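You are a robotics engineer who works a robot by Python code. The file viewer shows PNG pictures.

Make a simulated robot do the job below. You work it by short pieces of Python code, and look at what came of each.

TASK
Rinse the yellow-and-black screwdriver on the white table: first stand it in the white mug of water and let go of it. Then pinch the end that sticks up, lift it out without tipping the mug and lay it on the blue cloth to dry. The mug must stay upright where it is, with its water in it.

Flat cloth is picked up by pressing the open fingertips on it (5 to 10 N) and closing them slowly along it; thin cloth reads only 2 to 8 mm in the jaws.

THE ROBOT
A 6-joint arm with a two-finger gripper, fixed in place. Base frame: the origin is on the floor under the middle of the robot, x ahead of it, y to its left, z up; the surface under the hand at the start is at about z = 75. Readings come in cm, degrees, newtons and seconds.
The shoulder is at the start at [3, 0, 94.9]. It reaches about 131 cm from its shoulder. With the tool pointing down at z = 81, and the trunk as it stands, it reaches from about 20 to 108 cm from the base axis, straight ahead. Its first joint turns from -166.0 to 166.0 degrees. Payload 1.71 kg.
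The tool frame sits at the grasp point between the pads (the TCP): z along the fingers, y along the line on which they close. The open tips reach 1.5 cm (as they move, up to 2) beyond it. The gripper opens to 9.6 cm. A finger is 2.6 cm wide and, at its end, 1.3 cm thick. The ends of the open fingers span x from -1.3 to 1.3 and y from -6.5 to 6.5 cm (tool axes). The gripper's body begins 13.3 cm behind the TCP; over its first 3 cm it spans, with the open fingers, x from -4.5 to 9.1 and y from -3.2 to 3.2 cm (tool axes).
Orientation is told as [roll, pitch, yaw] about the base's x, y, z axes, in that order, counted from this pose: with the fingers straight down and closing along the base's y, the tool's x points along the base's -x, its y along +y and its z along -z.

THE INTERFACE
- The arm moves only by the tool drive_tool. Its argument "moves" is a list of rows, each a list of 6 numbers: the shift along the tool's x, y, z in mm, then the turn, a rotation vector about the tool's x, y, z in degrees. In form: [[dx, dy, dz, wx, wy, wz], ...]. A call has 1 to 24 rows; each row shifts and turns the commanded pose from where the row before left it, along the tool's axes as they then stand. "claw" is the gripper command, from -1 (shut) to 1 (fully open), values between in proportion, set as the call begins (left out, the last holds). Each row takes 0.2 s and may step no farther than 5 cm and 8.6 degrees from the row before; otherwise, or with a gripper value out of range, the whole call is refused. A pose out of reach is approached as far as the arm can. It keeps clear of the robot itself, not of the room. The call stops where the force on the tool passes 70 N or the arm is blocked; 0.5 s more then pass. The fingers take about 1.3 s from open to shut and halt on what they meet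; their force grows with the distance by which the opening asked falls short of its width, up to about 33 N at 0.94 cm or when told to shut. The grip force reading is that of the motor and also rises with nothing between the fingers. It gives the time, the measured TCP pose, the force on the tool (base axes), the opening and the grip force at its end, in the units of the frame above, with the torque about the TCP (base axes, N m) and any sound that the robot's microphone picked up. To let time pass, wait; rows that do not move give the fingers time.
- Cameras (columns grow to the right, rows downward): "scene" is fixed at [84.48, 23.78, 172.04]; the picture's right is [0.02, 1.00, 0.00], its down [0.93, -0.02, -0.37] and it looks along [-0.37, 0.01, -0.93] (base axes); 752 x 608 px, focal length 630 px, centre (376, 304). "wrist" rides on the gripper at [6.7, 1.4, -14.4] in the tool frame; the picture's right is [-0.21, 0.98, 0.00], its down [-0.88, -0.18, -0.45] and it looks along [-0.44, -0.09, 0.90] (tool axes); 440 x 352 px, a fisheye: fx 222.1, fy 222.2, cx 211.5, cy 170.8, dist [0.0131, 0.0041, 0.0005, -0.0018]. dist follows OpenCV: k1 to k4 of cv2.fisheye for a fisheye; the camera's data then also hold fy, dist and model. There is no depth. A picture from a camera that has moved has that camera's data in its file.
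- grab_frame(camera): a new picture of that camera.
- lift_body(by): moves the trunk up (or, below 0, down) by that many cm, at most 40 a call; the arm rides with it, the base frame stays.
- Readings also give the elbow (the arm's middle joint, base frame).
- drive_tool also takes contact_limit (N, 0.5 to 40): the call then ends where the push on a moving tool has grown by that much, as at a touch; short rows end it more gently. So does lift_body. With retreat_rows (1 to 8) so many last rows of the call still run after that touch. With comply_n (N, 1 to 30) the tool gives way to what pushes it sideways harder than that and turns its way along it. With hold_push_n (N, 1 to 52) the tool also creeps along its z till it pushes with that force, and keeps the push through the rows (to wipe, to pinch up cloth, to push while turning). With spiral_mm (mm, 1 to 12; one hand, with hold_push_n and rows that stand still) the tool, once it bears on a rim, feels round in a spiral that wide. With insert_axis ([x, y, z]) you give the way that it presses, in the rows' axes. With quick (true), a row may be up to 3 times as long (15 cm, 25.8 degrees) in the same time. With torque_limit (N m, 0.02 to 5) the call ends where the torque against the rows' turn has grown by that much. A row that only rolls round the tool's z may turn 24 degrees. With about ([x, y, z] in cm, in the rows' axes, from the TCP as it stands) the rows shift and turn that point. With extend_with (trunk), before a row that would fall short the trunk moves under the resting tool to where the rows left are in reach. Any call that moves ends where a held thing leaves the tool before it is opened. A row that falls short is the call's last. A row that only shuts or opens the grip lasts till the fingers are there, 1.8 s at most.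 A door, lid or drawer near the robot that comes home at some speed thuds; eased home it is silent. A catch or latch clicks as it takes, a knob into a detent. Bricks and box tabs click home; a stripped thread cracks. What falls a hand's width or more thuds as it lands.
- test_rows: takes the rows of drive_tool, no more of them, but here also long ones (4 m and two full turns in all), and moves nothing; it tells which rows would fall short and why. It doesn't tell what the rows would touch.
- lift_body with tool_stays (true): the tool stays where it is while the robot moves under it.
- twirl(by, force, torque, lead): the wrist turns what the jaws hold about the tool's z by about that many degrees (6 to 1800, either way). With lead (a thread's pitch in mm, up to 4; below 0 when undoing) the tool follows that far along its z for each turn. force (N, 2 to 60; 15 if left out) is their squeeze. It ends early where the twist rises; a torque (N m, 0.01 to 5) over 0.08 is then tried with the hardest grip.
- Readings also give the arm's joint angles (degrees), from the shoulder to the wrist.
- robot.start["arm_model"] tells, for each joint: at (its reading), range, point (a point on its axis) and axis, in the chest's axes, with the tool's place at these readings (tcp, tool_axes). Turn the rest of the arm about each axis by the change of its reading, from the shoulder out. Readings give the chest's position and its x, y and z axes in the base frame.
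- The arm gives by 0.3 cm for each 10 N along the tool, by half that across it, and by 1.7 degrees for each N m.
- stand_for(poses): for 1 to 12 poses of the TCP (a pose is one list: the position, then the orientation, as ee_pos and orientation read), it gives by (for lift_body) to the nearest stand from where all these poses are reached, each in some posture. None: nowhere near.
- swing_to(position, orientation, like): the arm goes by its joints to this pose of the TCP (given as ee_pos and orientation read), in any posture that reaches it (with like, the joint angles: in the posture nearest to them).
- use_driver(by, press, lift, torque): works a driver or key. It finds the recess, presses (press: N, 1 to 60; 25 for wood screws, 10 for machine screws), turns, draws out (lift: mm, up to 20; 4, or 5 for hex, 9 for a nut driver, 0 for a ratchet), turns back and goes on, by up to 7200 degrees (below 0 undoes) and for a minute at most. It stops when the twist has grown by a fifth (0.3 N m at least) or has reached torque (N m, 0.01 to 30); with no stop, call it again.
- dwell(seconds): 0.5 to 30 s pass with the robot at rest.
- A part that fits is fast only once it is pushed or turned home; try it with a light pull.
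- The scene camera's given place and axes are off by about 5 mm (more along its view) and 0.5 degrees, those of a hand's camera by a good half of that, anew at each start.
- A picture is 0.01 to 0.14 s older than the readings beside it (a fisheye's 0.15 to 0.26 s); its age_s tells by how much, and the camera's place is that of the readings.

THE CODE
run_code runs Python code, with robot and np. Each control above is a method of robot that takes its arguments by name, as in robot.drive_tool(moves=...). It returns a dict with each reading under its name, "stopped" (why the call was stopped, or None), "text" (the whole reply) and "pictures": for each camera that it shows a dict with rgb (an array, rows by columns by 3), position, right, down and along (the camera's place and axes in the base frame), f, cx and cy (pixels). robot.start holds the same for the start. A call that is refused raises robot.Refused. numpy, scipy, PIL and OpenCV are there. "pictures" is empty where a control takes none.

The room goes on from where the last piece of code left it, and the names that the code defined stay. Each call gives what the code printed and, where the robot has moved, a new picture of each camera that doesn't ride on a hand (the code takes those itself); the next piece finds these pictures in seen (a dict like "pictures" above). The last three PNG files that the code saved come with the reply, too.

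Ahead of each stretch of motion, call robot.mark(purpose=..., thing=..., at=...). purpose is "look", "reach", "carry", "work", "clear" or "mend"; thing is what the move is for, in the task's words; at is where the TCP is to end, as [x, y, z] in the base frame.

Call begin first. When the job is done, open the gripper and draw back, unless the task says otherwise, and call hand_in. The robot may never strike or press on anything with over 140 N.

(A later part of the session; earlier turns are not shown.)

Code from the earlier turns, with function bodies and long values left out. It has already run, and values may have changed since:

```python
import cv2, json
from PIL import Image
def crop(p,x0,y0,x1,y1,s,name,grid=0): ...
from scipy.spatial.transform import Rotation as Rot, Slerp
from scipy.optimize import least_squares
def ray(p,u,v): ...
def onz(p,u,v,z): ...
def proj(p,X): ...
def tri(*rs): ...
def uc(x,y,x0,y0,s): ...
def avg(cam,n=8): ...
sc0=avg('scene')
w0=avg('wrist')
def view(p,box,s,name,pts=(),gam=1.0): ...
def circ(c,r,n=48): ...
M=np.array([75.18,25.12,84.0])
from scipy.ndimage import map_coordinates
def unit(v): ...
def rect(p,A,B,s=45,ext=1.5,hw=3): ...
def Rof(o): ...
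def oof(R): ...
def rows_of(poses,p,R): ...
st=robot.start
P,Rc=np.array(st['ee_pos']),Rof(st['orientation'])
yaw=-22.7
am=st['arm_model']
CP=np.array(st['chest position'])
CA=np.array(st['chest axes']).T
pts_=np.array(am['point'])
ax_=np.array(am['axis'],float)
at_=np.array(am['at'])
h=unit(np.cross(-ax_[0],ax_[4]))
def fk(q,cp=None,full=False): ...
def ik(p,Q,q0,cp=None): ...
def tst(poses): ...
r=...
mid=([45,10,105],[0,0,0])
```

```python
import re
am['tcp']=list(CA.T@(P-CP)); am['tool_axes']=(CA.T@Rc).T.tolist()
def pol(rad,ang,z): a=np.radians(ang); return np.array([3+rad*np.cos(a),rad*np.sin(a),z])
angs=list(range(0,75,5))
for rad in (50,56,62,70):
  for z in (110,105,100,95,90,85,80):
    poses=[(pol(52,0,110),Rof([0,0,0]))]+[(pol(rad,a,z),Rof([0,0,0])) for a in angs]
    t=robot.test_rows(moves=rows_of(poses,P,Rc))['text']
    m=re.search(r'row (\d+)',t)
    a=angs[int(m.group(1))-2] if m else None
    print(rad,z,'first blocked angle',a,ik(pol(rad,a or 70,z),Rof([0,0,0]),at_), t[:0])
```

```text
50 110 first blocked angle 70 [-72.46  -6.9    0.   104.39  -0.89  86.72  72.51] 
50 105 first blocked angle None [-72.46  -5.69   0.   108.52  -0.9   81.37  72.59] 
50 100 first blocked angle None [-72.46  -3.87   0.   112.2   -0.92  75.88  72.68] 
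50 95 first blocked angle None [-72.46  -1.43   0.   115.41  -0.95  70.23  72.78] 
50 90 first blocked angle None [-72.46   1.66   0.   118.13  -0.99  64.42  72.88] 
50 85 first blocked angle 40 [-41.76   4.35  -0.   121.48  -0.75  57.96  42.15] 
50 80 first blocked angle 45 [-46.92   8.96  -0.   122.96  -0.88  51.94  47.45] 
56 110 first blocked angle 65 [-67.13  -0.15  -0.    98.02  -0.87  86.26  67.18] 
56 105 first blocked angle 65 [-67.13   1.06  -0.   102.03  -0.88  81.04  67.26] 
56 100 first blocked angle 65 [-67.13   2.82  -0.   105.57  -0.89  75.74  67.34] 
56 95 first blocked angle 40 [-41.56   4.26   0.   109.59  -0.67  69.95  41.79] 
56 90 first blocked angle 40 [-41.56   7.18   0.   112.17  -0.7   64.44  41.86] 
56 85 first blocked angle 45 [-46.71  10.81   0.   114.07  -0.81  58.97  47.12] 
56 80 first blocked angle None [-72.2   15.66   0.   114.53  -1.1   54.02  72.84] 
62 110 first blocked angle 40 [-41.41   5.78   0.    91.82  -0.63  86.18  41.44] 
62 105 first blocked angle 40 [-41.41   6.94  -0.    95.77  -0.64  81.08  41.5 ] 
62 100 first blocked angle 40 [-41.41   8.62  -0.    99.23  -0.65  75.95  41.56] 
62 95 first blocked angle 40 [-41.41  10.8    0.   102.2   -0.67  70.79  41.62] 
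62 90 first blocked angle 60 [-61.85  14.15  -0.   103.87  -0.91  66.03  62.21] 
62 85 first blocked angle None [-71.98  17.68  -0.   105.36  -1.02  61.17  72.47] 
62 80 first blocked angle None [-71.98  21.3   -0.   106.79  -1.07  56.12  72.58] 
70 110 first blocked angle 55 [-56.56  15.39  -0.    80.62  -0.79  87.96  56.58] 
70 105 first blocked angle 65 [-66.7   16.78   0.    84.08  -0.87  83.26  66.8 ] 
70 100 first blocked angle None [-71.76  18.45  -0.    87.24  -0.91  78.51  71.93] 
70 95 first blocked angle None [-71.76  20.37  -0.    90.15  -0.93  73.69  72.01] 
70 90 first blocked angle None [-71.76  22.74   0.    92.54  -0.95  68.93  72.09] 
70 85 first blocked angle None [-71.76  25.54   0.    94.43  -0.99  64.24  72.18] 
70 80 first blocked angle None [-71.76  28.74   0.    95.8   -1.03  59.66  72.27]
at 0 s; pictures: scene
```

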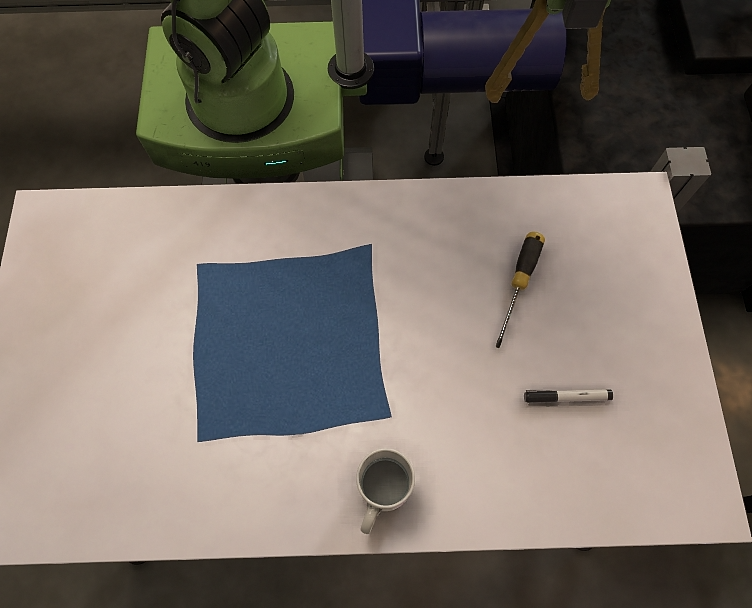

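```python
def bez(C,u):
    C=[np.array(c,float) for c in C]
    while len(C)>1: C=[a+(b-a)*u for a,b in zip(C[:-1],C[1:])]
    return C[0]
def ease(x): x=np.clip(x,0,1); return x*x*(3-2*x)
def rint(Ra,Rb,f): return Ra@Rot.from_rotvec(f*Rot.from_matrix(Ra.T@Rb).as_rotvec()).as_matrix()
def sample(fn,n,wrot=0.3,ramp=(0.3,0.3)):
    us=np.linspace(0,1,301); ps=[fn(u) for u in us]
    ds=[np.hypot(np.linalg.norm(b[0]-a[0]),wrot*np.degrees(Rot.from_matrix(a[1].T@b[1]).magnitude())) for a,b in zip(ps[:-1],ps[1:])]
    s=np.r_[0,np.cumsum(ds)]; s/=s[-1]
    t=(np.arange(n)+.5)/n; v=np.minimum(np.sin(np.pi/2*np.clip(t/ramp[0],0,1)),np.sin(np.pi/2*np.clip((1-t)/ramp[1],0,1)))
    return [fn(np.interp(x,s,us)) for x in np.cumsum(v)/v.sum()]
Rg=Rof([0,-35,-22.7]); PRE=np.array([38.3,50.5,84.0])
res=[]
for k in (22,25,28,31,34):
  for z1 in (108,102):
    for z2 in (92,86):
      for u0 in (0.3,0.5):
        C=[P,[34.4+k*0.62,44.6-k*0.78,z1],[38.3+k*0.62,50.5-k*0.78,z2],PRE]
        fn=lambda u:(bez(C,u),rint(Rc,Rg,ease((u-u0)/(1-u0))))
        ps=sample(fn,22)
        t=robot.test_rows(moves=rows_of(ps,P,Rc))['text']
        print(k,z1,z2,u0,t[:32])
```

```text
22 108 92 0.3 would fall short: row 13, 14, 15
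22 108 92 0.5 would fall short: row 12, 13, 14
22 108 86 0.3 would fall short: row 13, 14, 15
22 108 86 0.5 would fall short: row 12, 13, 14
22 102 92 0.3 would fall short: row 13, 14, 15
22 102 92 0.5 would fall short: row 12, 13, 14
22 102 86 0.3 would fall short: row 12, 13, 14
22 102 86 0.5 would fall short: row 11, 12, 13
25 108 92 0.3 would fall short: row 13, 14, 15
25 108 92 0.5 would fall short: row 12, 13, 14
25 108 86 0.3 would fall short: row 13, 14, 15
25 108 86 0.5 would fall short: row 12, 13, 14
25 102 92 0.3 would fall short: row 13, 14, 15
25 102 92 0.5 would fall short: row 12, 13, 14
25 102 86 0.3 would fall short: row 12, 13, 14
25 102 86 0.5 would fall short: row 12, 13, 14
28 108 92 0.3 would fall short: row 13, 14, 15
28 108 92 0.5 would fall short: row 13, 14, 15
28 108 86 0.3 would fall short: row 13, 14, 15
28 108 86 0.5 would fall short: row 13, 14, 15
28 102 92 0.3 would fall short: row 13, 14, 15
28 102 92 0.5 would fall short: row 13, 14, 15
28 102 86 0.3 would fall short: row 13, 14, 15
28 102 86 0.5 would fall short: row 13, 14, 15
31 108 92 0.3 would fall short: row 13, 14, 15
31 108 92 0.5 would fall short: row 13, 14, 15
31 108 86 0.3 would fall short: row 13, 14, 15
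31 108 86 0.5 would fall short: row 13, 14, 15
31 102 92 0.3 would fall short: row 13, 14, 15
31 102 92 0.5 would fall short: row 13, 14, 15
31 102 86 0.3 would fall short: row 13, 14, 15
31 102 86 0.5 would fall short: row 13, 14, 15
34 108 92 0.3 would fall short: row 13, 14, 15
34 108 92 0.5 would fall short: row 13, 14, 15
34 108 86 0.3 would fall short: row 13, 14, 15
34 108 86 0.5 would fall short: row 13, 14, 15
34 102 92 0.3 would fall short: row 13, 14, 15
34 102 92 0.5 would fall short: row 13, 14, 15
34 102 86 0.3 would fall short: row 13, 14, 15
34 102 86 0.5 would fall short: row 13, 14, 15
at 0 s; pictures: scene
```

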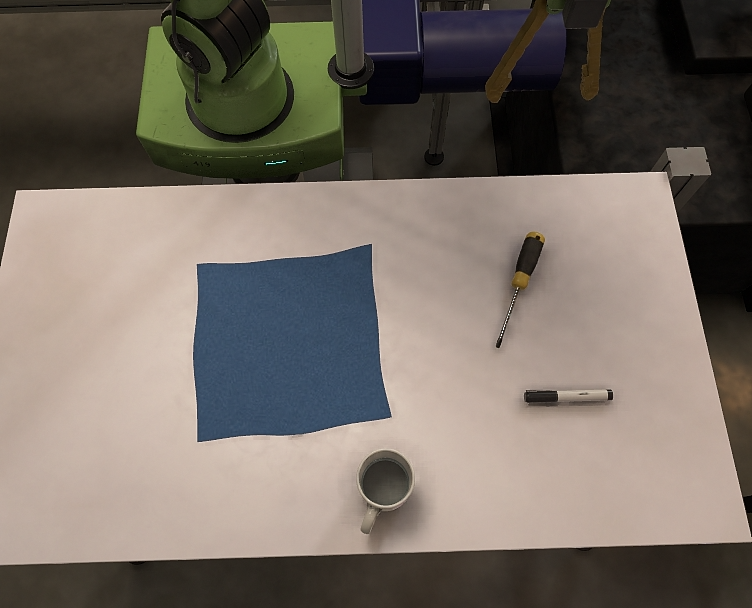

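```python
def qdown(j1,j2,j4): return np.array([j1,j2,0,j4,-0.7,184.0-j2-j4,-j1])
js=np.arange(-28,-73,-2.0)
BND={}
for j4 in (96,108):
  for j2 in range(0,24,2):
    poses=[fk(qdown(-20,-3,100))]+[fk(qdown(j,j2,j4)) for j in js]
    t=robot.test_rows(moves=rows_of(poses,P,Rc))['text']
    m=re.search(r'row (\d+)',t); a=js[int(m.group(1))-2] if m else None
    BND[j4,j2]=a
    print(j4,j2,a,poses[5][0])
```

```text
96 0 -60.0 [ 50.11  32.47 111.8 ]
96 2 -62.0 [ 51.28  33.32 109.84]
96 4 -46.0 [ 52.4   34.14 107.82]
96 6 -40.0 [ 53.47  34.91 105.76]
96 8 -40.0 [ 54.47  35.64 103.66]
96 10 -40.0 [ 55.41  36.33 101.51]
96 12 -42.0 [56.29 36.98 99.32]
96 14 -54.0 [57.11 37.57 97.1 ]
96 16 -64.0 [57.87 38.13 94.84]
96 18 None [58.56 38.64 92.55]
96 20 None [59.19 39.1  90.23]
96 22 None [59.75 39.51 87.89]
108 0 -72.0 [ 47.9   30.88 100.41]
108 2 -68.0 [48.75 31.5  98.55]
108 4 -42.0 [49.55 32.09 96.65]
108 6 -40.0 [50.3  32.64 94.72]
108 8 -40.0 [50.99 33.14 92.76]
108 10 -40.0 [51.63 33.61 90.77]
108 12 -50.0 [52.21 34.04 88.75]
108 14 -62.0 [52.73 34.43 86.71]
108 16 None [53.19 34.77 84.64]
108 18 None [53.6  35.07 82.56]
108 20 None [53.94 35.33 80.46]
108 22 None [54.23 35.55 78.35]
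at 0 s; pictures: scene
```

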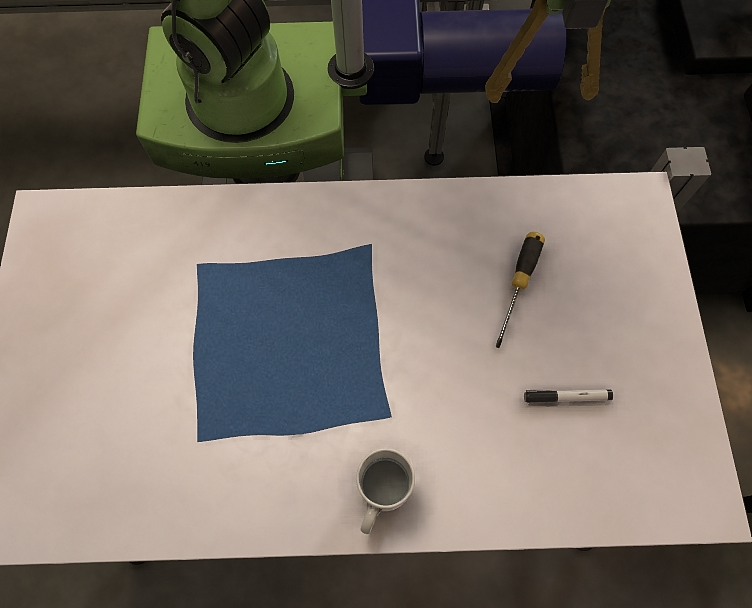

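```python
_,Q_,J_=fk(at_,full=True); WO=Q_.T@(P-J_[5]); print('wrist offset',WO)
qpre=ik(PRE,Rg,at_); print(qpre)
CJ=[at_[[0,1,3]],[-26,2,102],[-24,15,107],qpre[[0,1,3]]]
def fn1(u):
    j=bez(CJ,u); wc=fk([j[0],j[1],0,j[2],0,90,0],full=True)[2][5]
    Q=Rof([0,-35*ease((u-0.4)/0.6*0.8)/ease(0.8),-22.7*u])
    return wc+Q@WO,Q
ps1=sample(fn1,22)
q=at_
for (p,Q),r in zip(ps1,rows_of(ps1,P,Rc)):
    q=ik(p,Q,q); print(p,oof(Q),q,round(np.linalg.norm(r[:3]),1),round(np.linalg.norm(r[3:]),1))
print(robot.test_rows(moves=rows_of(ps1,P,Rc))['text'])
test=[([38.5,50.5,77.3],Rg),([42,48,88],Rof([0,-28,yaw])),([64,30,103],Rof([0,26,yaw])),([70,27,91],Rof([0,28,yaw])),([69,28,90],Rof([0,18,yaw])),([64,30,102],Rof([0,26,yaw])),([46,12,78],Rof([0,-35,yaw]))]
print(robot.test_rows(moves=rows_of(ps1[1::2]+test,P,Rc))['text'])
for p,Q in test:
    q=ik(np.array(p,float),Q,q); print(p,q)
```

```text
wrist offset [-2.21 -0.1  25.64]
[-70.58  21.92   0.   108.48 -40.93  63.4  115.27]
[ 34.81  44.37 113.1 ] [ 0.    0.   -0.11] [-56.35  -2.67   0.    97.28  -0.79  89.36  56.46] 5.0 0.2
[ 35.91  43.78 112.69] [ 0.    0.   -0.45] [-55.02  -2.45   0.    97.49  -0.78  88.92  55.47] 13.2 0.3
[ 37.65  42.8  111.99] [ 0.    0.   -0.99] [-52.92  -2.07   0.    97.84  -0.76  88.17  53.93] 21.1 0.5
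[ 39.88  41.45 111.  ] [ 0.    0.   -1.75] [-50.2   -1.5    0.    98.32  -0.74  87.09  51.98] 27.8 0.8
[ 42.41  39.81 109.67] [ 0.   0.  -2.7] [-47.07  -0.72   0.    98.92  -0.72  85.68  49.81] 33.0 0.9
[ 45.06  37.96 108.02] [ 0.    0.   -3.83] [-43.77   0.29   0.    99.64  -0.7   83.93  47.67] 36.3 1.1
[ 47.62  36.07 106.02] [ 0.    0.   -5.12] [-40.59   1.56   0.   100.44  -0.69  81.83  45.8 ] 37.5 1.3
[ 49.94  34.33 103.65] [ 0.    0.   -6.58] [-37.76   3.12  -0.   101.34  -0.68  79.37  44.46] 37.5 1.5
[ 51.9   33.   100.77] [ 0.    0.   -8.29] [-35.55   5.05   0.   102.36  -0.68  76.4   43.99] 37.3 1.7
[53.39 32.51 97.4 ] [  0.    -0.51 -10.23] [-34.52   7.39  -0.   103.48  -1.08  72.59  45.06] 37.1 2.0
[54.84 33.09 94.15] [  0.    -3.41 -12.18] [-35.15   9.81   0.   104.53  -3.48  67.24  48.6 ] 36.1 3.5
[55.85 34.68 91.27] [  0.    -8.09 -14.07] [-37.43  12.18  -0.   105.47  -8.05  61.43  55.02] 34.4 5.0
[55.94 37.07 88.97] [  0.   -13.61 -15.85] [-41.13  14.38  -0.   106.28 -14.61  56.65  64.28] 33.3 5.8
[54.88 39.82 87.32] [  0.   -18.92 -17.42] [-45.7   16.28   0.   106.92 -21.97  54.09  74.99] 33.7 5.5
[52.87 42.46 86.23] [  0.   -23.41 -18.73] [-50.48  17.8   -0.   107.4  -28.55  53.76  85.21] 34.9 4.7
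[50.24 44.79 85.49] [  0.   -27.03 -19.82] [-55.16  19.02  -0.   107.76 -33.59  54.93  94.  ] 36.0 3.8
[47.32 46.72 84.97] [ -0.   -29.82 -20.72] [-59.5   19.98   0.   108.02 -37.01  56.85 101.07] 35.4 2.9
[44.45 48.21 84.6 ] [  0.   -31.89 -21.45] [-63.3   20.71  -0.   108.21 -39.06  58.93 106.49] 32.5 2.2
[41.93 49.27 84.33] [  0.   -33.34 -22.  ] [-66.4   21.25   0.   108.34 -40.16  60.78 110.46] 27.5 1.6
[39.96 49.98 84.14] [  0.   -34.29 -22.39] [-68.69  21.62   0.   108.42 -40.68  62.21 113.17] 20.9 1.0
[38.72 50.37 84.03] [  0.   -34.83 -22.62] [-70.1   21.84   0.   108.47 -40.88  63.1  114.76] 13.1 0.6
[38.3 50.5 84. ] [  0.  -35.  -22.7] [-70.58  21.91  -0.   108.49 -40.93  63.4  115.28] 4.4 0.2
every row is in reach
would fall short: row 14, 15, 16, 17, 18 (row 14: the arm would meet the robot's body; short by 31.0 cm and 52.0 degrees; another posture of the arm reaches the last pose; with extend_with the robot looks for a place from which the rows are in reach)
[38.5, 50.5, 77.3] [-70.4   27.79   0.   109.21 -43.46  58.41 120.23]
[42, 48, 88] [-63.97  16.58  -0.   108.1  -33.05  62.32 103.02]
[64, 30, 103] [-20.84  23.69  -0.    78.79  17.24 100.26  43.88]
[70, 27, 91] [-16.88  34.13  -0.    76.92  16.9   94.72  37.79]
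[69, 28, 90] [-19.88  29.85   0.    82.97  11.49  84.52  40.17]
[64, 30, 102] [-20.84  23.98  -0.    79.45  17.19  99.36  43.6 ]
[46, 12, 78] [-33.55   3.12  -0.   142.3  -62.21  33.48 108.19]
at 0 s; pictures: scene
```

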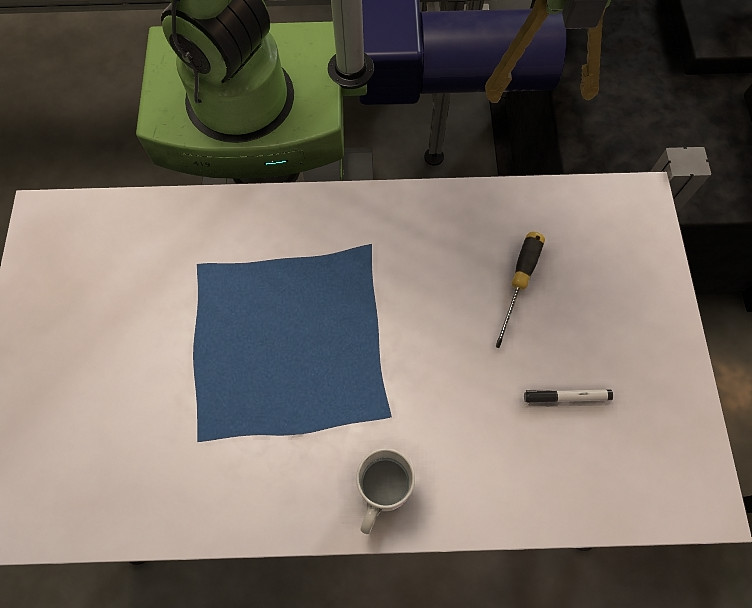

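```python
G=np.array([38.5,50.5,77.3]); dh=np.array([np.cos(np.radians(yaw)),np.sin(np.radians(yaw)),0])
tip_t=Rg.T@(np.array([54.3,43.9,75.5])-G); print(tip_t)
Rin=Rof([0,29,yaw]); tipin=M+np.array([0,0,2.0])-0.8*dh; Pin=tipin-Rin@tip_t
C=[G,G+[2,-0.3,10],Pin+[-8,10,3],Pin]
fn2=lambda u:(bez(C,u),rint(Rg,Rin,ease((u-0.05)/0.95)))
ps2=sample(fn2,12)
for p,Q in ps2:
    q=ik(p,Q,q); print(p,oof(Q),q,'tip',p+Q@tip_t)
print(robot.test_rows(moves=rows_of(ps1[1::2]+[(G,Rg)]+ps2,P,Rc))['text'])
```

```text
[-12.99   0.01  11.3 ]
[38.8  50.41 78.46] [  0.  -35.  -22.7] [-70.1   26.75  -0.   109.11 -43.09  59.09 119.12] tip [54.6  43.81 76.66]
[40.13 49.81 81.49] [ -0.   -33.75 -22.7 ] [-68.31  23.69   0.   108.88 -41.04  60.05 114.73] tip [55.89 43.22 79.32]
[42.57 48.46 85.28] [ -0.   -28.67 -22.7 ] [-63.91  19.35  -0.   108.1  -34.65  60.16 105.09] tip [58.09 41.98 81.6 ]
[45.59 46.63 88.94] [  0.   -21.13 -22.7 ] [-57.77  15.74   0.   106.14 -25.    61.21  92.4 ] tip [60.53 40.39 83.09]
[48.77 44.58 92.18] [  0.   -12.76 -22.7 ] [-51.01  13.89   0.   102.95 -14.58  64.48  79.65] tip [62.77 38.74 84.04]
[52.07 42.34 95.08] [  0.    -4.04 -22.7 ] [-44.07  13.89   0.    98.62  -4.86  70.08  68.35] tip [64.76 37.04 84.73]
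[55.47 39.89 97.66] [  0.     4.73 -22.7 ] [-37.34  15.57  -0.    93.34   3.36  77.5   59.25] tip [66.56 35.26 85.33]
[58.99 37.19 99.87] [  0.    13.26 -22.7 ] [-31.06  18.63   0.    87.33   9.93  85.95  52.41] tip [68.28 33.32 85.89]
[ 62.64  34.15 101.59] [  0.    21.08 -22.7 ] [-25.38  22.68  -0.    80.91  14.89  94.52  47.47] tip [70.08 31.05 86.38]
[ 65.98  31.04 102.45] [  0.    26.66 -22.7 ] [-20.9   26.63   0.    75.4   17.75 101.16  44.16] tip [72.02 28.52 86.53]
[ 68.25  28.61 102.39] [  0.    28.81 -22.7 ] [-18.21  29.03   0.    72.42  18.39 104.1   42.07] tip [73.73 26.32 86.24]
[ 69.01  27.69 102.18] [  0.   29.  -22.7] [-17.38  29.69  -0.    71.74  18.22 104.53  41.31] tip [74.44 25.43 86.  ]
would fall short: row 17, 18, 19, 20, 21, 22, 23, 24 (row 17: the arm would meet the robot's body; short by 2.3 cm and 4.0 degrees; another posture of the arm reaches the last pose; with extend_with the robot looks for a place from which the rows are in reach)
at 0 s; pictures: scene
```

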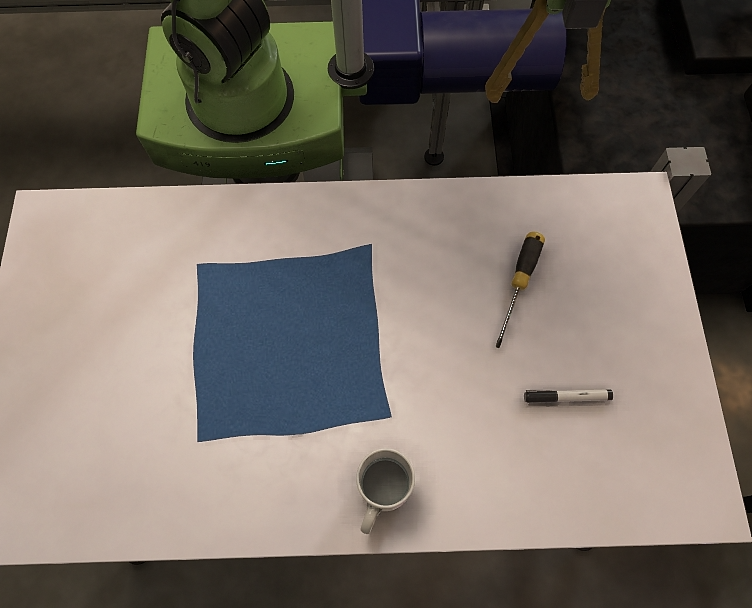

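```python
C=[G,G+[4,-0.3,10],Pin+[-2,16,2],Pin]
ps2=sample(fn2,12)
t=robot.test_rows(moves=rows_of(ps1[1::2]+[(G,Rg)]+ps2,P,Rc))['text']; print(t)
assert t.startswith('every')
def upd(r):
    global P,Rc,last
    last=r; P=np.array(r['ee_pos'],float); Rc=Rof(r['orientation']); print(r['text']); return r
def go(ps,**k): return upd(robot.drive_tool(moves=rows_of(ps,P,Rc),**k))
robot.mark(purpose='reach',thing='yellow-and-black screwdriver',at=[38.5,50.5,77.3])
go(ps1,claw=0.6)
w1=avg('wrist'); sc1=avg('scene')
view(w1,(0,0,440,352),3,'a.png',[(np.array([[34.5,52.2,76.9],[54.3,43.88,75.4]]),(255,0,0))])
```

```text
every row is in reach
clock: 5.7
ee_pos: [38.21, 50.46, 84.01]
orientation: [0.0, -34.9, -22.3]
ft_force: [-1.1, -0.4, -0.2]
ft_torque: [-0.02, 0.01, 0.0]
gripper_width: 7.68
grip_force: 0.0
joint angles: [-70.1, 23.8, 0.0, 140.3, -35.7, 91.3, 92.2]
elbow: [9.96, 18.98, 140.49]
joints allow a turn about the tool's z of: [80.0, -260.0]
trunk travel left (down, up): [-11.6, 27.4]
chest position: [1.5, 0.06, 94.76]
chest axes: [[0.9999, -0.0001, -0.0156], [0.0001, 1.0, -0.0001], [0.0156, 0.0001, 0.9999]]
at 6 s; pictures: scene, a.png
```

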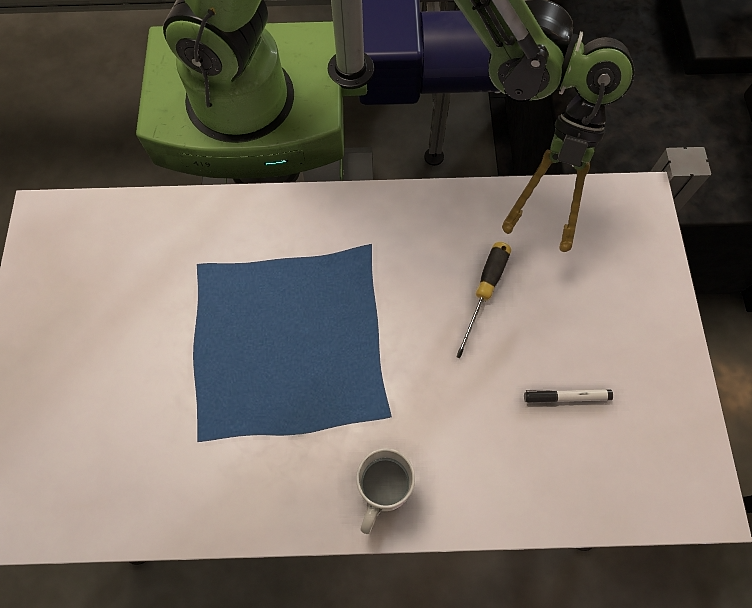

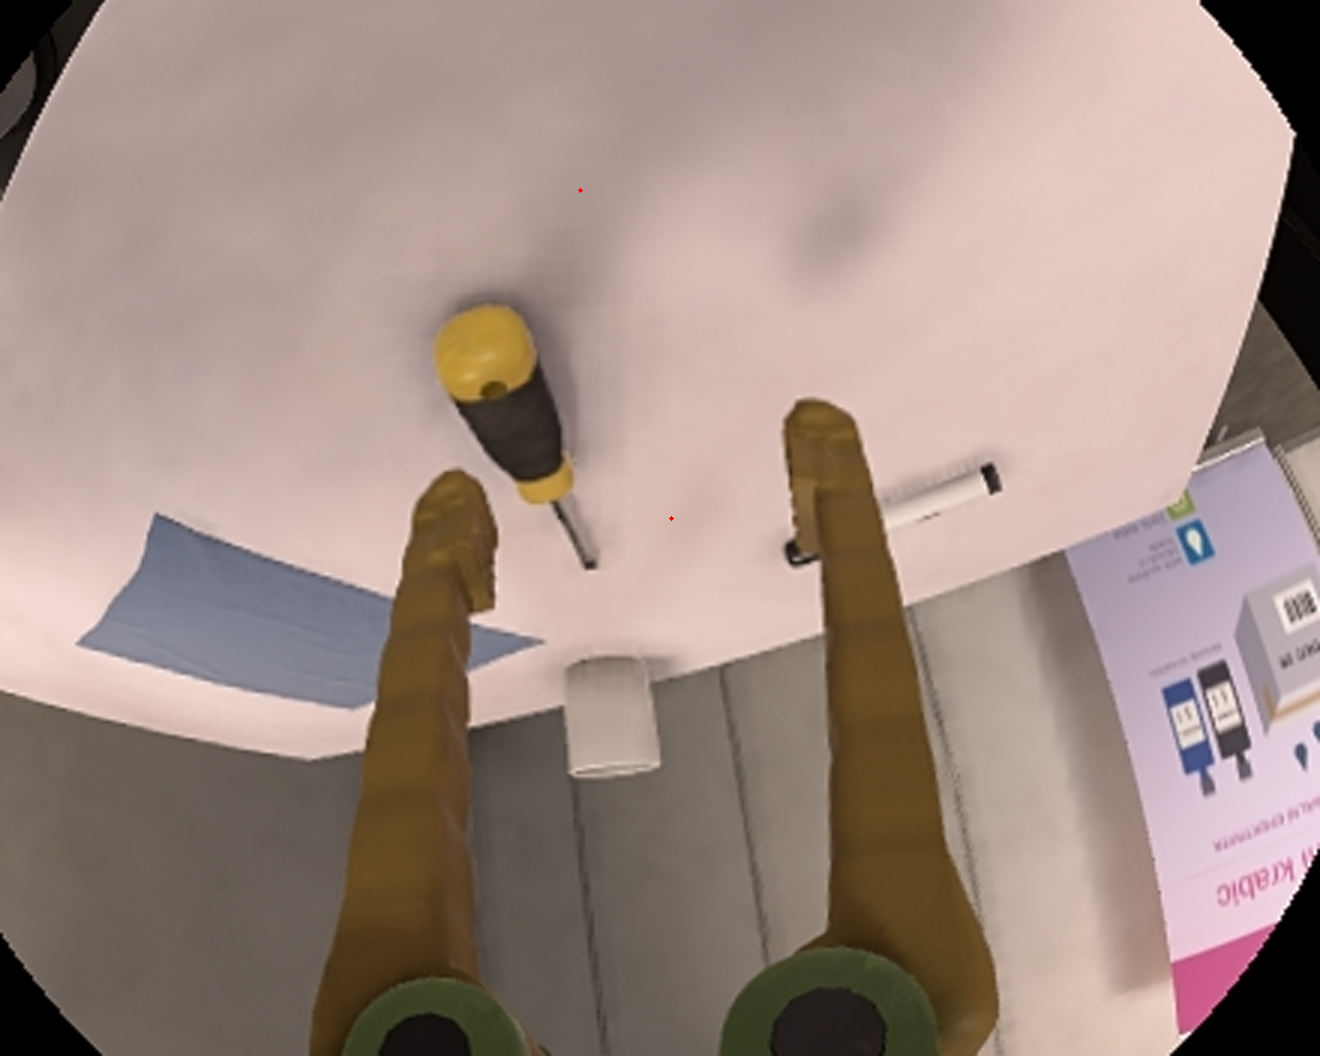

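```python
sc2=avg('scene'); w2=avg('wrist')
def ycent(p):
    a=p['rgb'].astype(float); m=(a[...,0]-a[...,2]>70)&(a[...,1]>100)
    m[:235]=0; m[:,520:]=0; m[:,:420]=0; m[380:]=0
    v,u=np.nonzero(m); return u.mean(),v.mean(),len(u)
print(ycent(sc1),ycent(seen['scene']),ycent(sc2))
view(sc2,(435,230,535,370),8,'a.png')
view(w2,(130,90,230,200),9,'b.png')
view(w2,(175,205,235,270),14,'c.png',[(circ(M,3.9),(255,0,0)),(circ([*M[:2],75],3.8),(0,255,0))])
```

```text
(np.float64(489.48908296943233), np.float64(276.65065502183404), 229) (np.float64(489.6060606060606), np.float64(276.35930735930737), 231) (np.float64(489.6508620689655), np.float64(276.4568965517241), 232)
at 6 s; pictures: a.png, b.png, c.png
```

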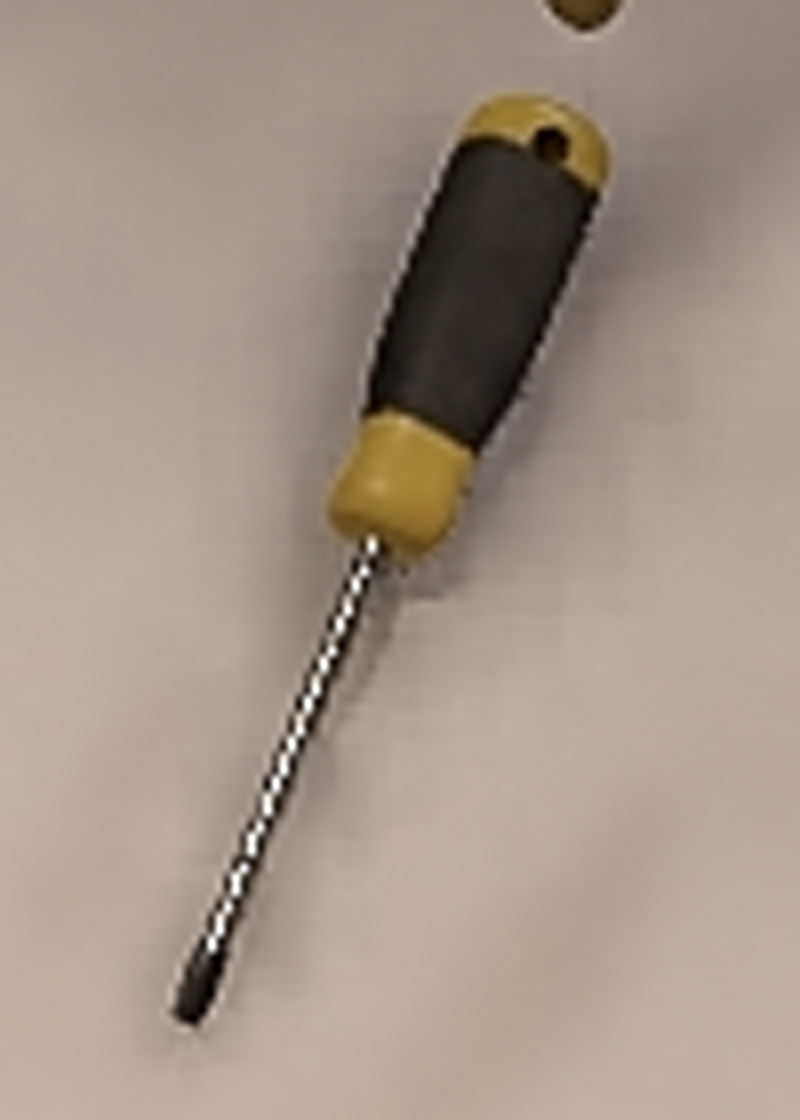

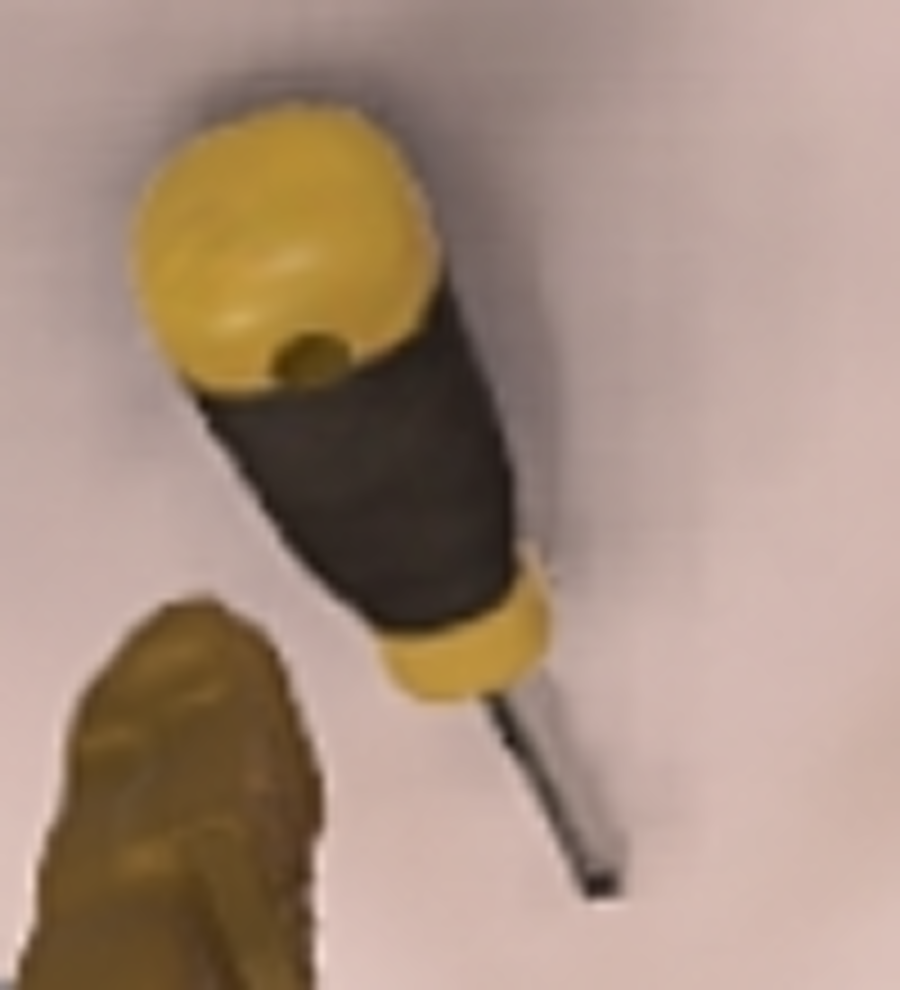

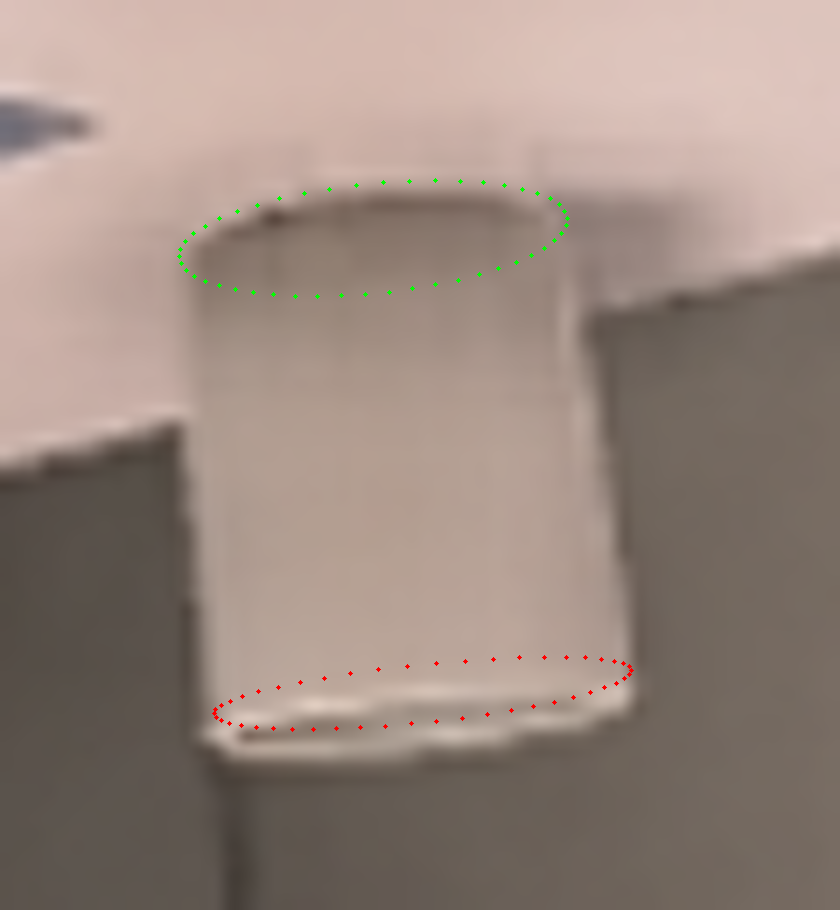

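```python
from scipy.spatial import cKDTree
from scipy.ndimage import gaussian_filter
def adj(p,x):
    q=dict(p); A=np.c_[p['right'],p['down'],p['along']]
    q['position']=p['position']+A@x[:3]; B=A@Rot.from_rotvec(np.radians(x[3:6])).as_matrix()
    q['right'],q['down'],q['along']=B.T; return q
def onzv(p,uv,z):
    uv=np.asarray(uv,float)
    if p.get('model')=='fisheye':
        K=np.array([[p['f'],0,p['cx']],[0,p['fy'],p['cy']],[0,0,1.]])
        xy=cv2.fisheye.undistortPoints(uv[None].copy(),K,np.array(p['dist'],float))[0]
    else: xy=(uv-[p['cx'],p['cy']])/p['f']
    d=xy[:,:1]*p['right']+xy[:,1:]*p['down']+p['along']
    return p['position']+d*((z-p['position'][2])/d[:,2:])
def edge(p,X,N,rng=5,minc=25):
    """subpixel edge near the projected points X (N: 3D offset to the bright side)"""
    g=p['rgb'].astype(float)@[.299,.587,.114]; out=[];idx=[]
    uv=proj(p,X); T=np.cross(N,[0,0,1.]); tv=proj(p,X+0.1*T)-uv; nv=proj(p,X+0.1*N)-uv
    for i,(a,t,n0) in enumerate(zip(uv,tv,nv)):
        if not(8<a[0]<g.shape[1]-8 and 8<a[1]<g.shape[0]-8): continue
        n=unit([-t[1],t[0]]); n*=np.sign(n@n0)
        s=np.arange(-rng,rng+.01,.1); v=map_coordinates(g,[a[1]+s*n[1],a[0]+s*n[0]],order=3)
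        c=np.stack([map_coordinates(p['rgb'][...,k].astype(float),[a[1]+s*n[1],a[0]+s*n[0]],order=1) for k in (0,2)])
        if (c[0]>1.6*c[1]+10).any() or v[-1]-v[0]<minc: continue
        d=gaussian_filter(np.gradient(v),5); k=d.argmax()
        if k<8 or k>len(s)-8: continue
        out.append(a+s[k]*n); idx.append(i)
    return np.array(out),np.array(idx)
a=sc0['rgb'].astype(int); m=((a[...,2]-a[...,0])>20).astype(np.uint8); m[:200]=0
cn=max(cv2.findContours(m,cv2.RETR_EXTERNAL,cv2.CHAIN_APPROX_NONE)[0],key=len)[:,0].astype(float)
cs=gaussian_filter(cn,(3,0),mode='wrap'); Xc=onzv(sc0,cs,75); Tn=np.roll(Xc,-3,0)-np.roll(Xc,3,0); Nn=np.cross(Tn,[0,0,1.]); Nn/=np.linalg.norm(Nn,axis=1)[:,None]; Nn*=np.sign(((Xc-Xc.mean(0))*Nn).sum(1))[:,None]
cor=np.array([[371.5,244],[197,264],[391.5,417.5],[197.5,441.5]])
keep=(cKDTree(cor).query(cs)[0]>10)&(np.arange(len(cs))%6==0)
XX=[Xc[keep]];NN=[Nn[keep]];DZ=[np.full(keep.sum(),0.1)]
tc=onzv(sc0,[[17,191],[667,172],[750,542],[-63,566]],75)
for A,B in zip(tc,np.roll(tc,-1,0)):
    X=A+np.linspace(.03,.97,40)[:,None]*(B-A); n=unit(np.cross(B-A,[0,0,1.])); n*=np.sign((tc.mean(0)-A)@n)
    XX.append(X);NN.append(np.tile(n,(40,1)));DZ.append(np.zeros(40))
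XX=np.vstack(XX);NN=np.vstack(NN);DZ=np.concatenate(DZ)
es,i0=edge(sc0,XX,NN); NN=NN[i0];DZ=DZ[i0];XX=onzv(sc0,es,75)
def calib(ws):
    obs=[(p,*edge(p,XX,NN)) for p in ws]; print([len(o[2]) for o in obs])
    def f(x):
        s=adj(sc0,x[:6]); X=onzv(s,es,(x[12]+DZ)[:,None]); r=[x[:3]/[.5,.5,.8],x[3:6]/.5,x[6:9]/.3,x[9:12]/.3,[(x[12]-75)/.4]]
        for k,(p,e,i) in enumerate(obs):
            dx=x[13+3*k:16+3*k]; q=adj(adj(p,x[6:12]),np.r_[0,0,0,dx]); uv=proj(q,X[i]); t=proj(q,X[i]+.1*np.cross(NN[i],[0,0,1.]))-uv; t/=np.linalg.norm(t,axis=1)[:,None]
            d=((e-uv)*np.c_[-t[:,1],t[:,0]]).sum(1)/0.5; r+= [np.sign(d)*np.sqrt(np.log1p(d*d)),dx/0.08]
        return np.concatenate(r)
    x0=np.r_[np.zeros(12),75,np.zeros(3*len(ws))]; r=least_squares(f,x0)
    print('rms',np.std(f(x0))/2,np.std(r.fun)/2,r.x,np.sqrt(np.diag(np.linalg.inv(r.jac.T@r.jac)))); return r.x
cal=calib([w0,w2])
cs_=lambda p:adj(p,cal[:6]); cw_=lambda p:adj(p,cal[6:12])
pairs={'tip':(uc(186,1022,435,230,8),uc(604,895,130,90,9)),'hole':(uc(551,145,435,230,8),uc(312,360,130,90,9))}
for k,(a,b) in pairs.items(): print(k,*tri(ray(sc2,*a),ray(w2,*b)),*tri(ray(cs_(sc2),*a),ray(cw_(w2),*b)))
print('rim',*tri(ray(cs_(sc2),*uc(365,346,340,435,8)),ray(cw_(w0),*uc(400,646,150,220,16)),ray(cw_(w2),*uc(418,722,175,205,14))))
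```

```text
[180, 122]
rms 0.6057463869665877 0.19281681239404122 [ 0.28 -0.26 -0.3  -0.03 -0.07  0.29 -0.1  -0.02  0.23 -0.35  0.28 -0.03
 75.3  -0.04  0.03  0.03  0.02 -0.01 -0.04] [0.3  0.21 0.32 0.09 0.13 0.15 0.23 0.17 0.23 0.08 0.13 0.12 0.2  0.07
 0.06 0.07 0.07 0.07 0.07]
tip [55.93 37.45 75.61] [0.02, 0.02] [55.9  37.58 75.88] [0.02, 0.02]
hole [38.03 46.05 78.21] [0.07, 0.07] [38.02 46.22 78.5 ] [0.01, 0.01]
rim [75.04 25.3  84.69] [0.08, 0.13, 0.12]
at 6 s; pictures: none, as the robot has not moved
```

```python
ZT=75.28
T1=np.array([55.9,37.58,75.88]); H1=np.array([37.95,46.25,77.0]); a1=unit(T1-H1); B1=H1-1.3*a1
yaw=np.degrees(np.arctan2(a1[1],a1[0])); dh=unit([a1[0],a1[1],0]); print(yaw,np.linalg.norm(T1-B1))
Image.fromarray(np.vstack([rect(cs_(sc2),B1,T1),rect(cw_(w2),B1,T1)])).save('a.png')
Rg=Rof([0,-35,yaw]); G=B1+4.0*a1; G[2]=77.5; print(G)
Pa,Ra=P.copy(),Rc.copy()
C=[Pa,G+[0,0,6]-2.0*dh,G+[0,0,4.5]-1.2*dh,G]
ps=sample(lambda u:(bez(C,u),rint(Ra,Rg,ease(u*1.6))),10,ramp=(.25,.5))
for p,Q in ps: print(p,(p-G)@Rg[:,1])
print(robot.test_rows(moves=rows_of(ps,P,Rc))['text'])
```

```text
-25.78093083845066 21.265615442555234
[40.38 45.08 77.5 ]
[38.25 50.04 83.96] 3.5431651422212016
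[38.36 48.96 83.77] 2.622015557347709
[38.57 47.7  83.37] 1.5782352437672593
[38.87 46.64 82.68] 0.7502166377614086
[39.24 45.91 81.62] 0.25928251517031975
[39.62 45.52 80.39] 0.06486146303611523
[39.94 45.3  79.24] 0.011050590682584899
[40.18 45.17 78.31] 0.0009421261833244545
[40.33 45.1  77.71] 1.4484729901915246e-05
[40.38 45.08 77.5 ] 0.0
every row is in reach
at 6 s; pictures: scene, a.png
```

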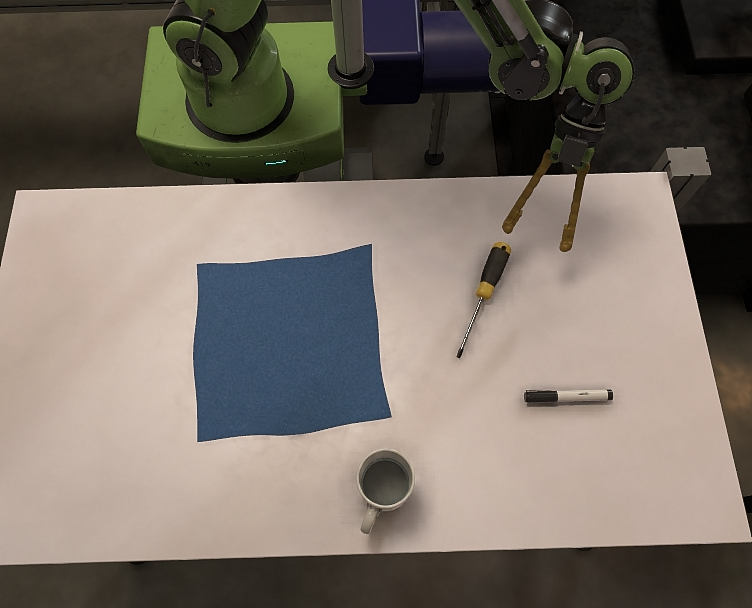

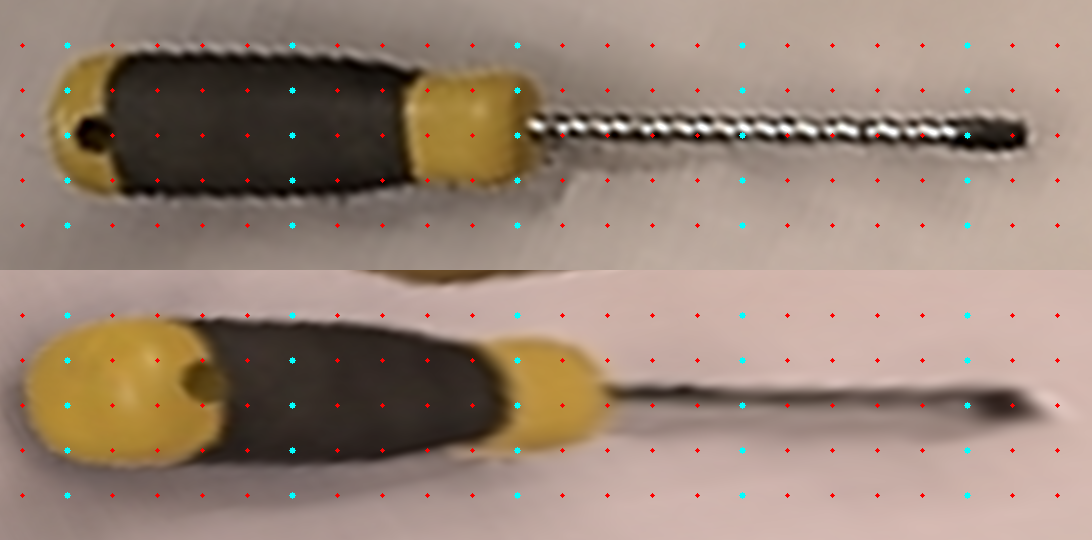

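```python
H1=H1-0.28*Rg[:,1]; a1=unit(T1-H1); B1=H1-1.45*a1
yaw=np.degrees(np.arctan2(a1[1],a1[0])); dh=unit([a1[0],a1[1],0]); LS=np.linalg.norm(T1-B1); print(yaw,LS)
Rg=Rof([0,-35,yaw]); G=B1+4.0*a1; G[2]=77.5; print(G)
C=[Pa,G+[0,0,6]-2.0*dh,G+[0,0,4.5]-1.2*dh,G]
ps=sample(lambda u:(bez(C,u),rint(Ra,Rg,ease(u*1.6))),10,ramp=(.25,.5))
robot.mark(purpose='reach',thing='yellow-and-black screwdriver',at=G.tolist())
go(ps)
w3=avg('wrist',4)
view(w3,(0,0,440,352),3,'a.png')
```

```text
-24.976194150295303 21.417578721517536
[40.14 44.92 77.5 ]
clock: 8.1
ee_pos: [40.0, 45.15, 77.53]
orientation: [0.1, -35.1, -25.5]
ft_force: [-0.5, 0.0, -0.4]
ft_torque: [0.0, -0.01, 0.01]
gripper_width: 7.68
grip_force: 0.1
joint angles: [-66.4, 28.1, 0.0, 151.0, -35.9, 90.5, 91.7]
elbow: [12.33, 21.48, 138.85]
joints allow a turn about the tool's z of: [80.0, -260.0]
trunk travel left (down, up): [-11.6, 27.4]
chest position: [1.5, 0.07, 94.76]
chest axes: [[0.9999, -0.0001, -0.0156], [0.0001, 1.0, -0.0002], [0.0156, 0.0002, 0.9999]]
at 8 s; pictures: scene, a.png
```

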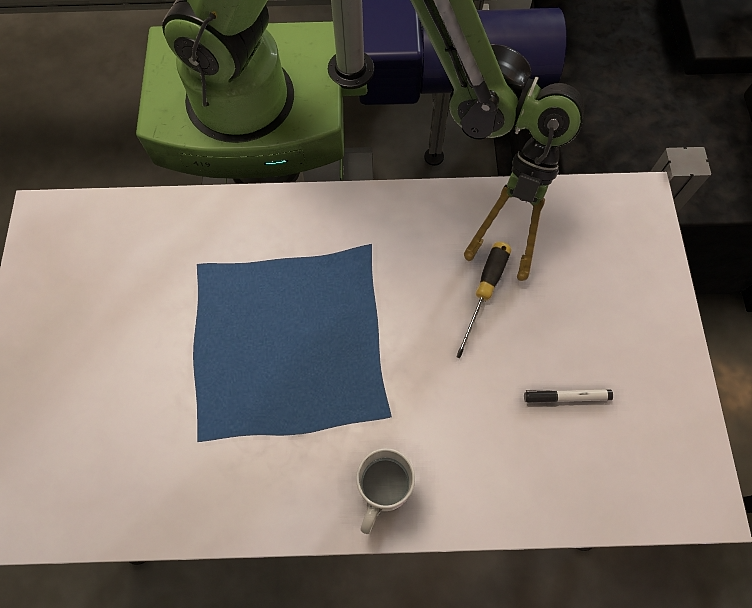

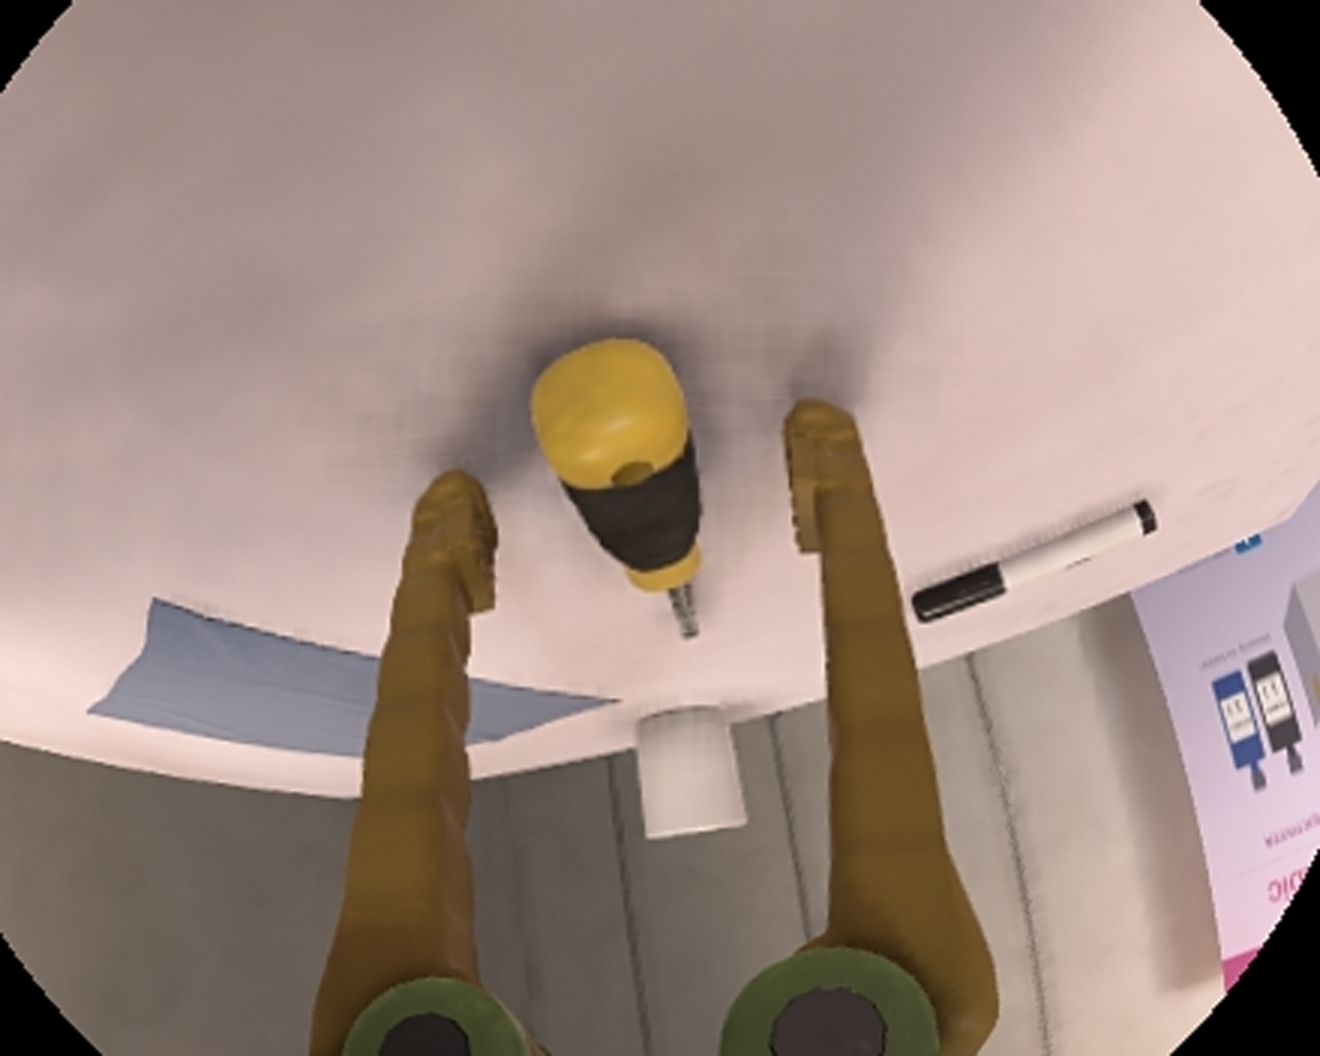

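```python
upd(robot.drive_tool(moves=[[0]*6],claw=-1))
w4=avg('wrist',4); sc4=avg('scene',4)
view(w4,(130,80,290,240),6,'a.png')
view(sc4,(435,210,555,370),7,'b.png')
cal=calib([w0,w2,w3])
```

```text
clock: 9.2
ee_pos: [39.99, 44.96, 77.58]
orientation: [0.2, -34.8, -25.4]
ft_force: [0.8, 0.0, 0.3]
mean force: [0.12, -0.04, 0.36]
ft_torque: [0.01, 0.05, 0.0]
gripper_width: 3.34
grip_force: 32.7
joint angles: [-66.3, 27.9, 0.0, 151.0, -35.6, 90.5, 91.6]
elbow: [12.41, 21.42, 139.0]
joints allow a turn about the tool's z of: [80.0, -260.0]
trunk travel left (down, up): [-11.6, 27.4]
chest position: [1.5, 0.06, 94.76]
chest axes: [[0.9999, 0.0, -0.0156], [0.0, 1.0, -0.0001], [0.0156, 0.0001, 0.9999]]
[180, 122, 106]
rms 0.5569964103227415 0.20523554486199702 [ 0.34 -0.14 -0.28 -0.04 -0.04  0.21 -0.1   0.06  0.29 -0.31  0.34 -0.05
 75.28 -0.06  0.06  0.    0.08  0.05 -0.03 -0.04 -0.09  0.03] [0.29 0.2  0.3  0.09 0.12 0.14 0.22 0.16 0.23 0.07 0.13 0.1  0.19 0.06
 0.06 0.07 0.05 0.05 0.06 0.06 0.06 0.06]
at 9 s; pictures: scene, a.png, b.png
```

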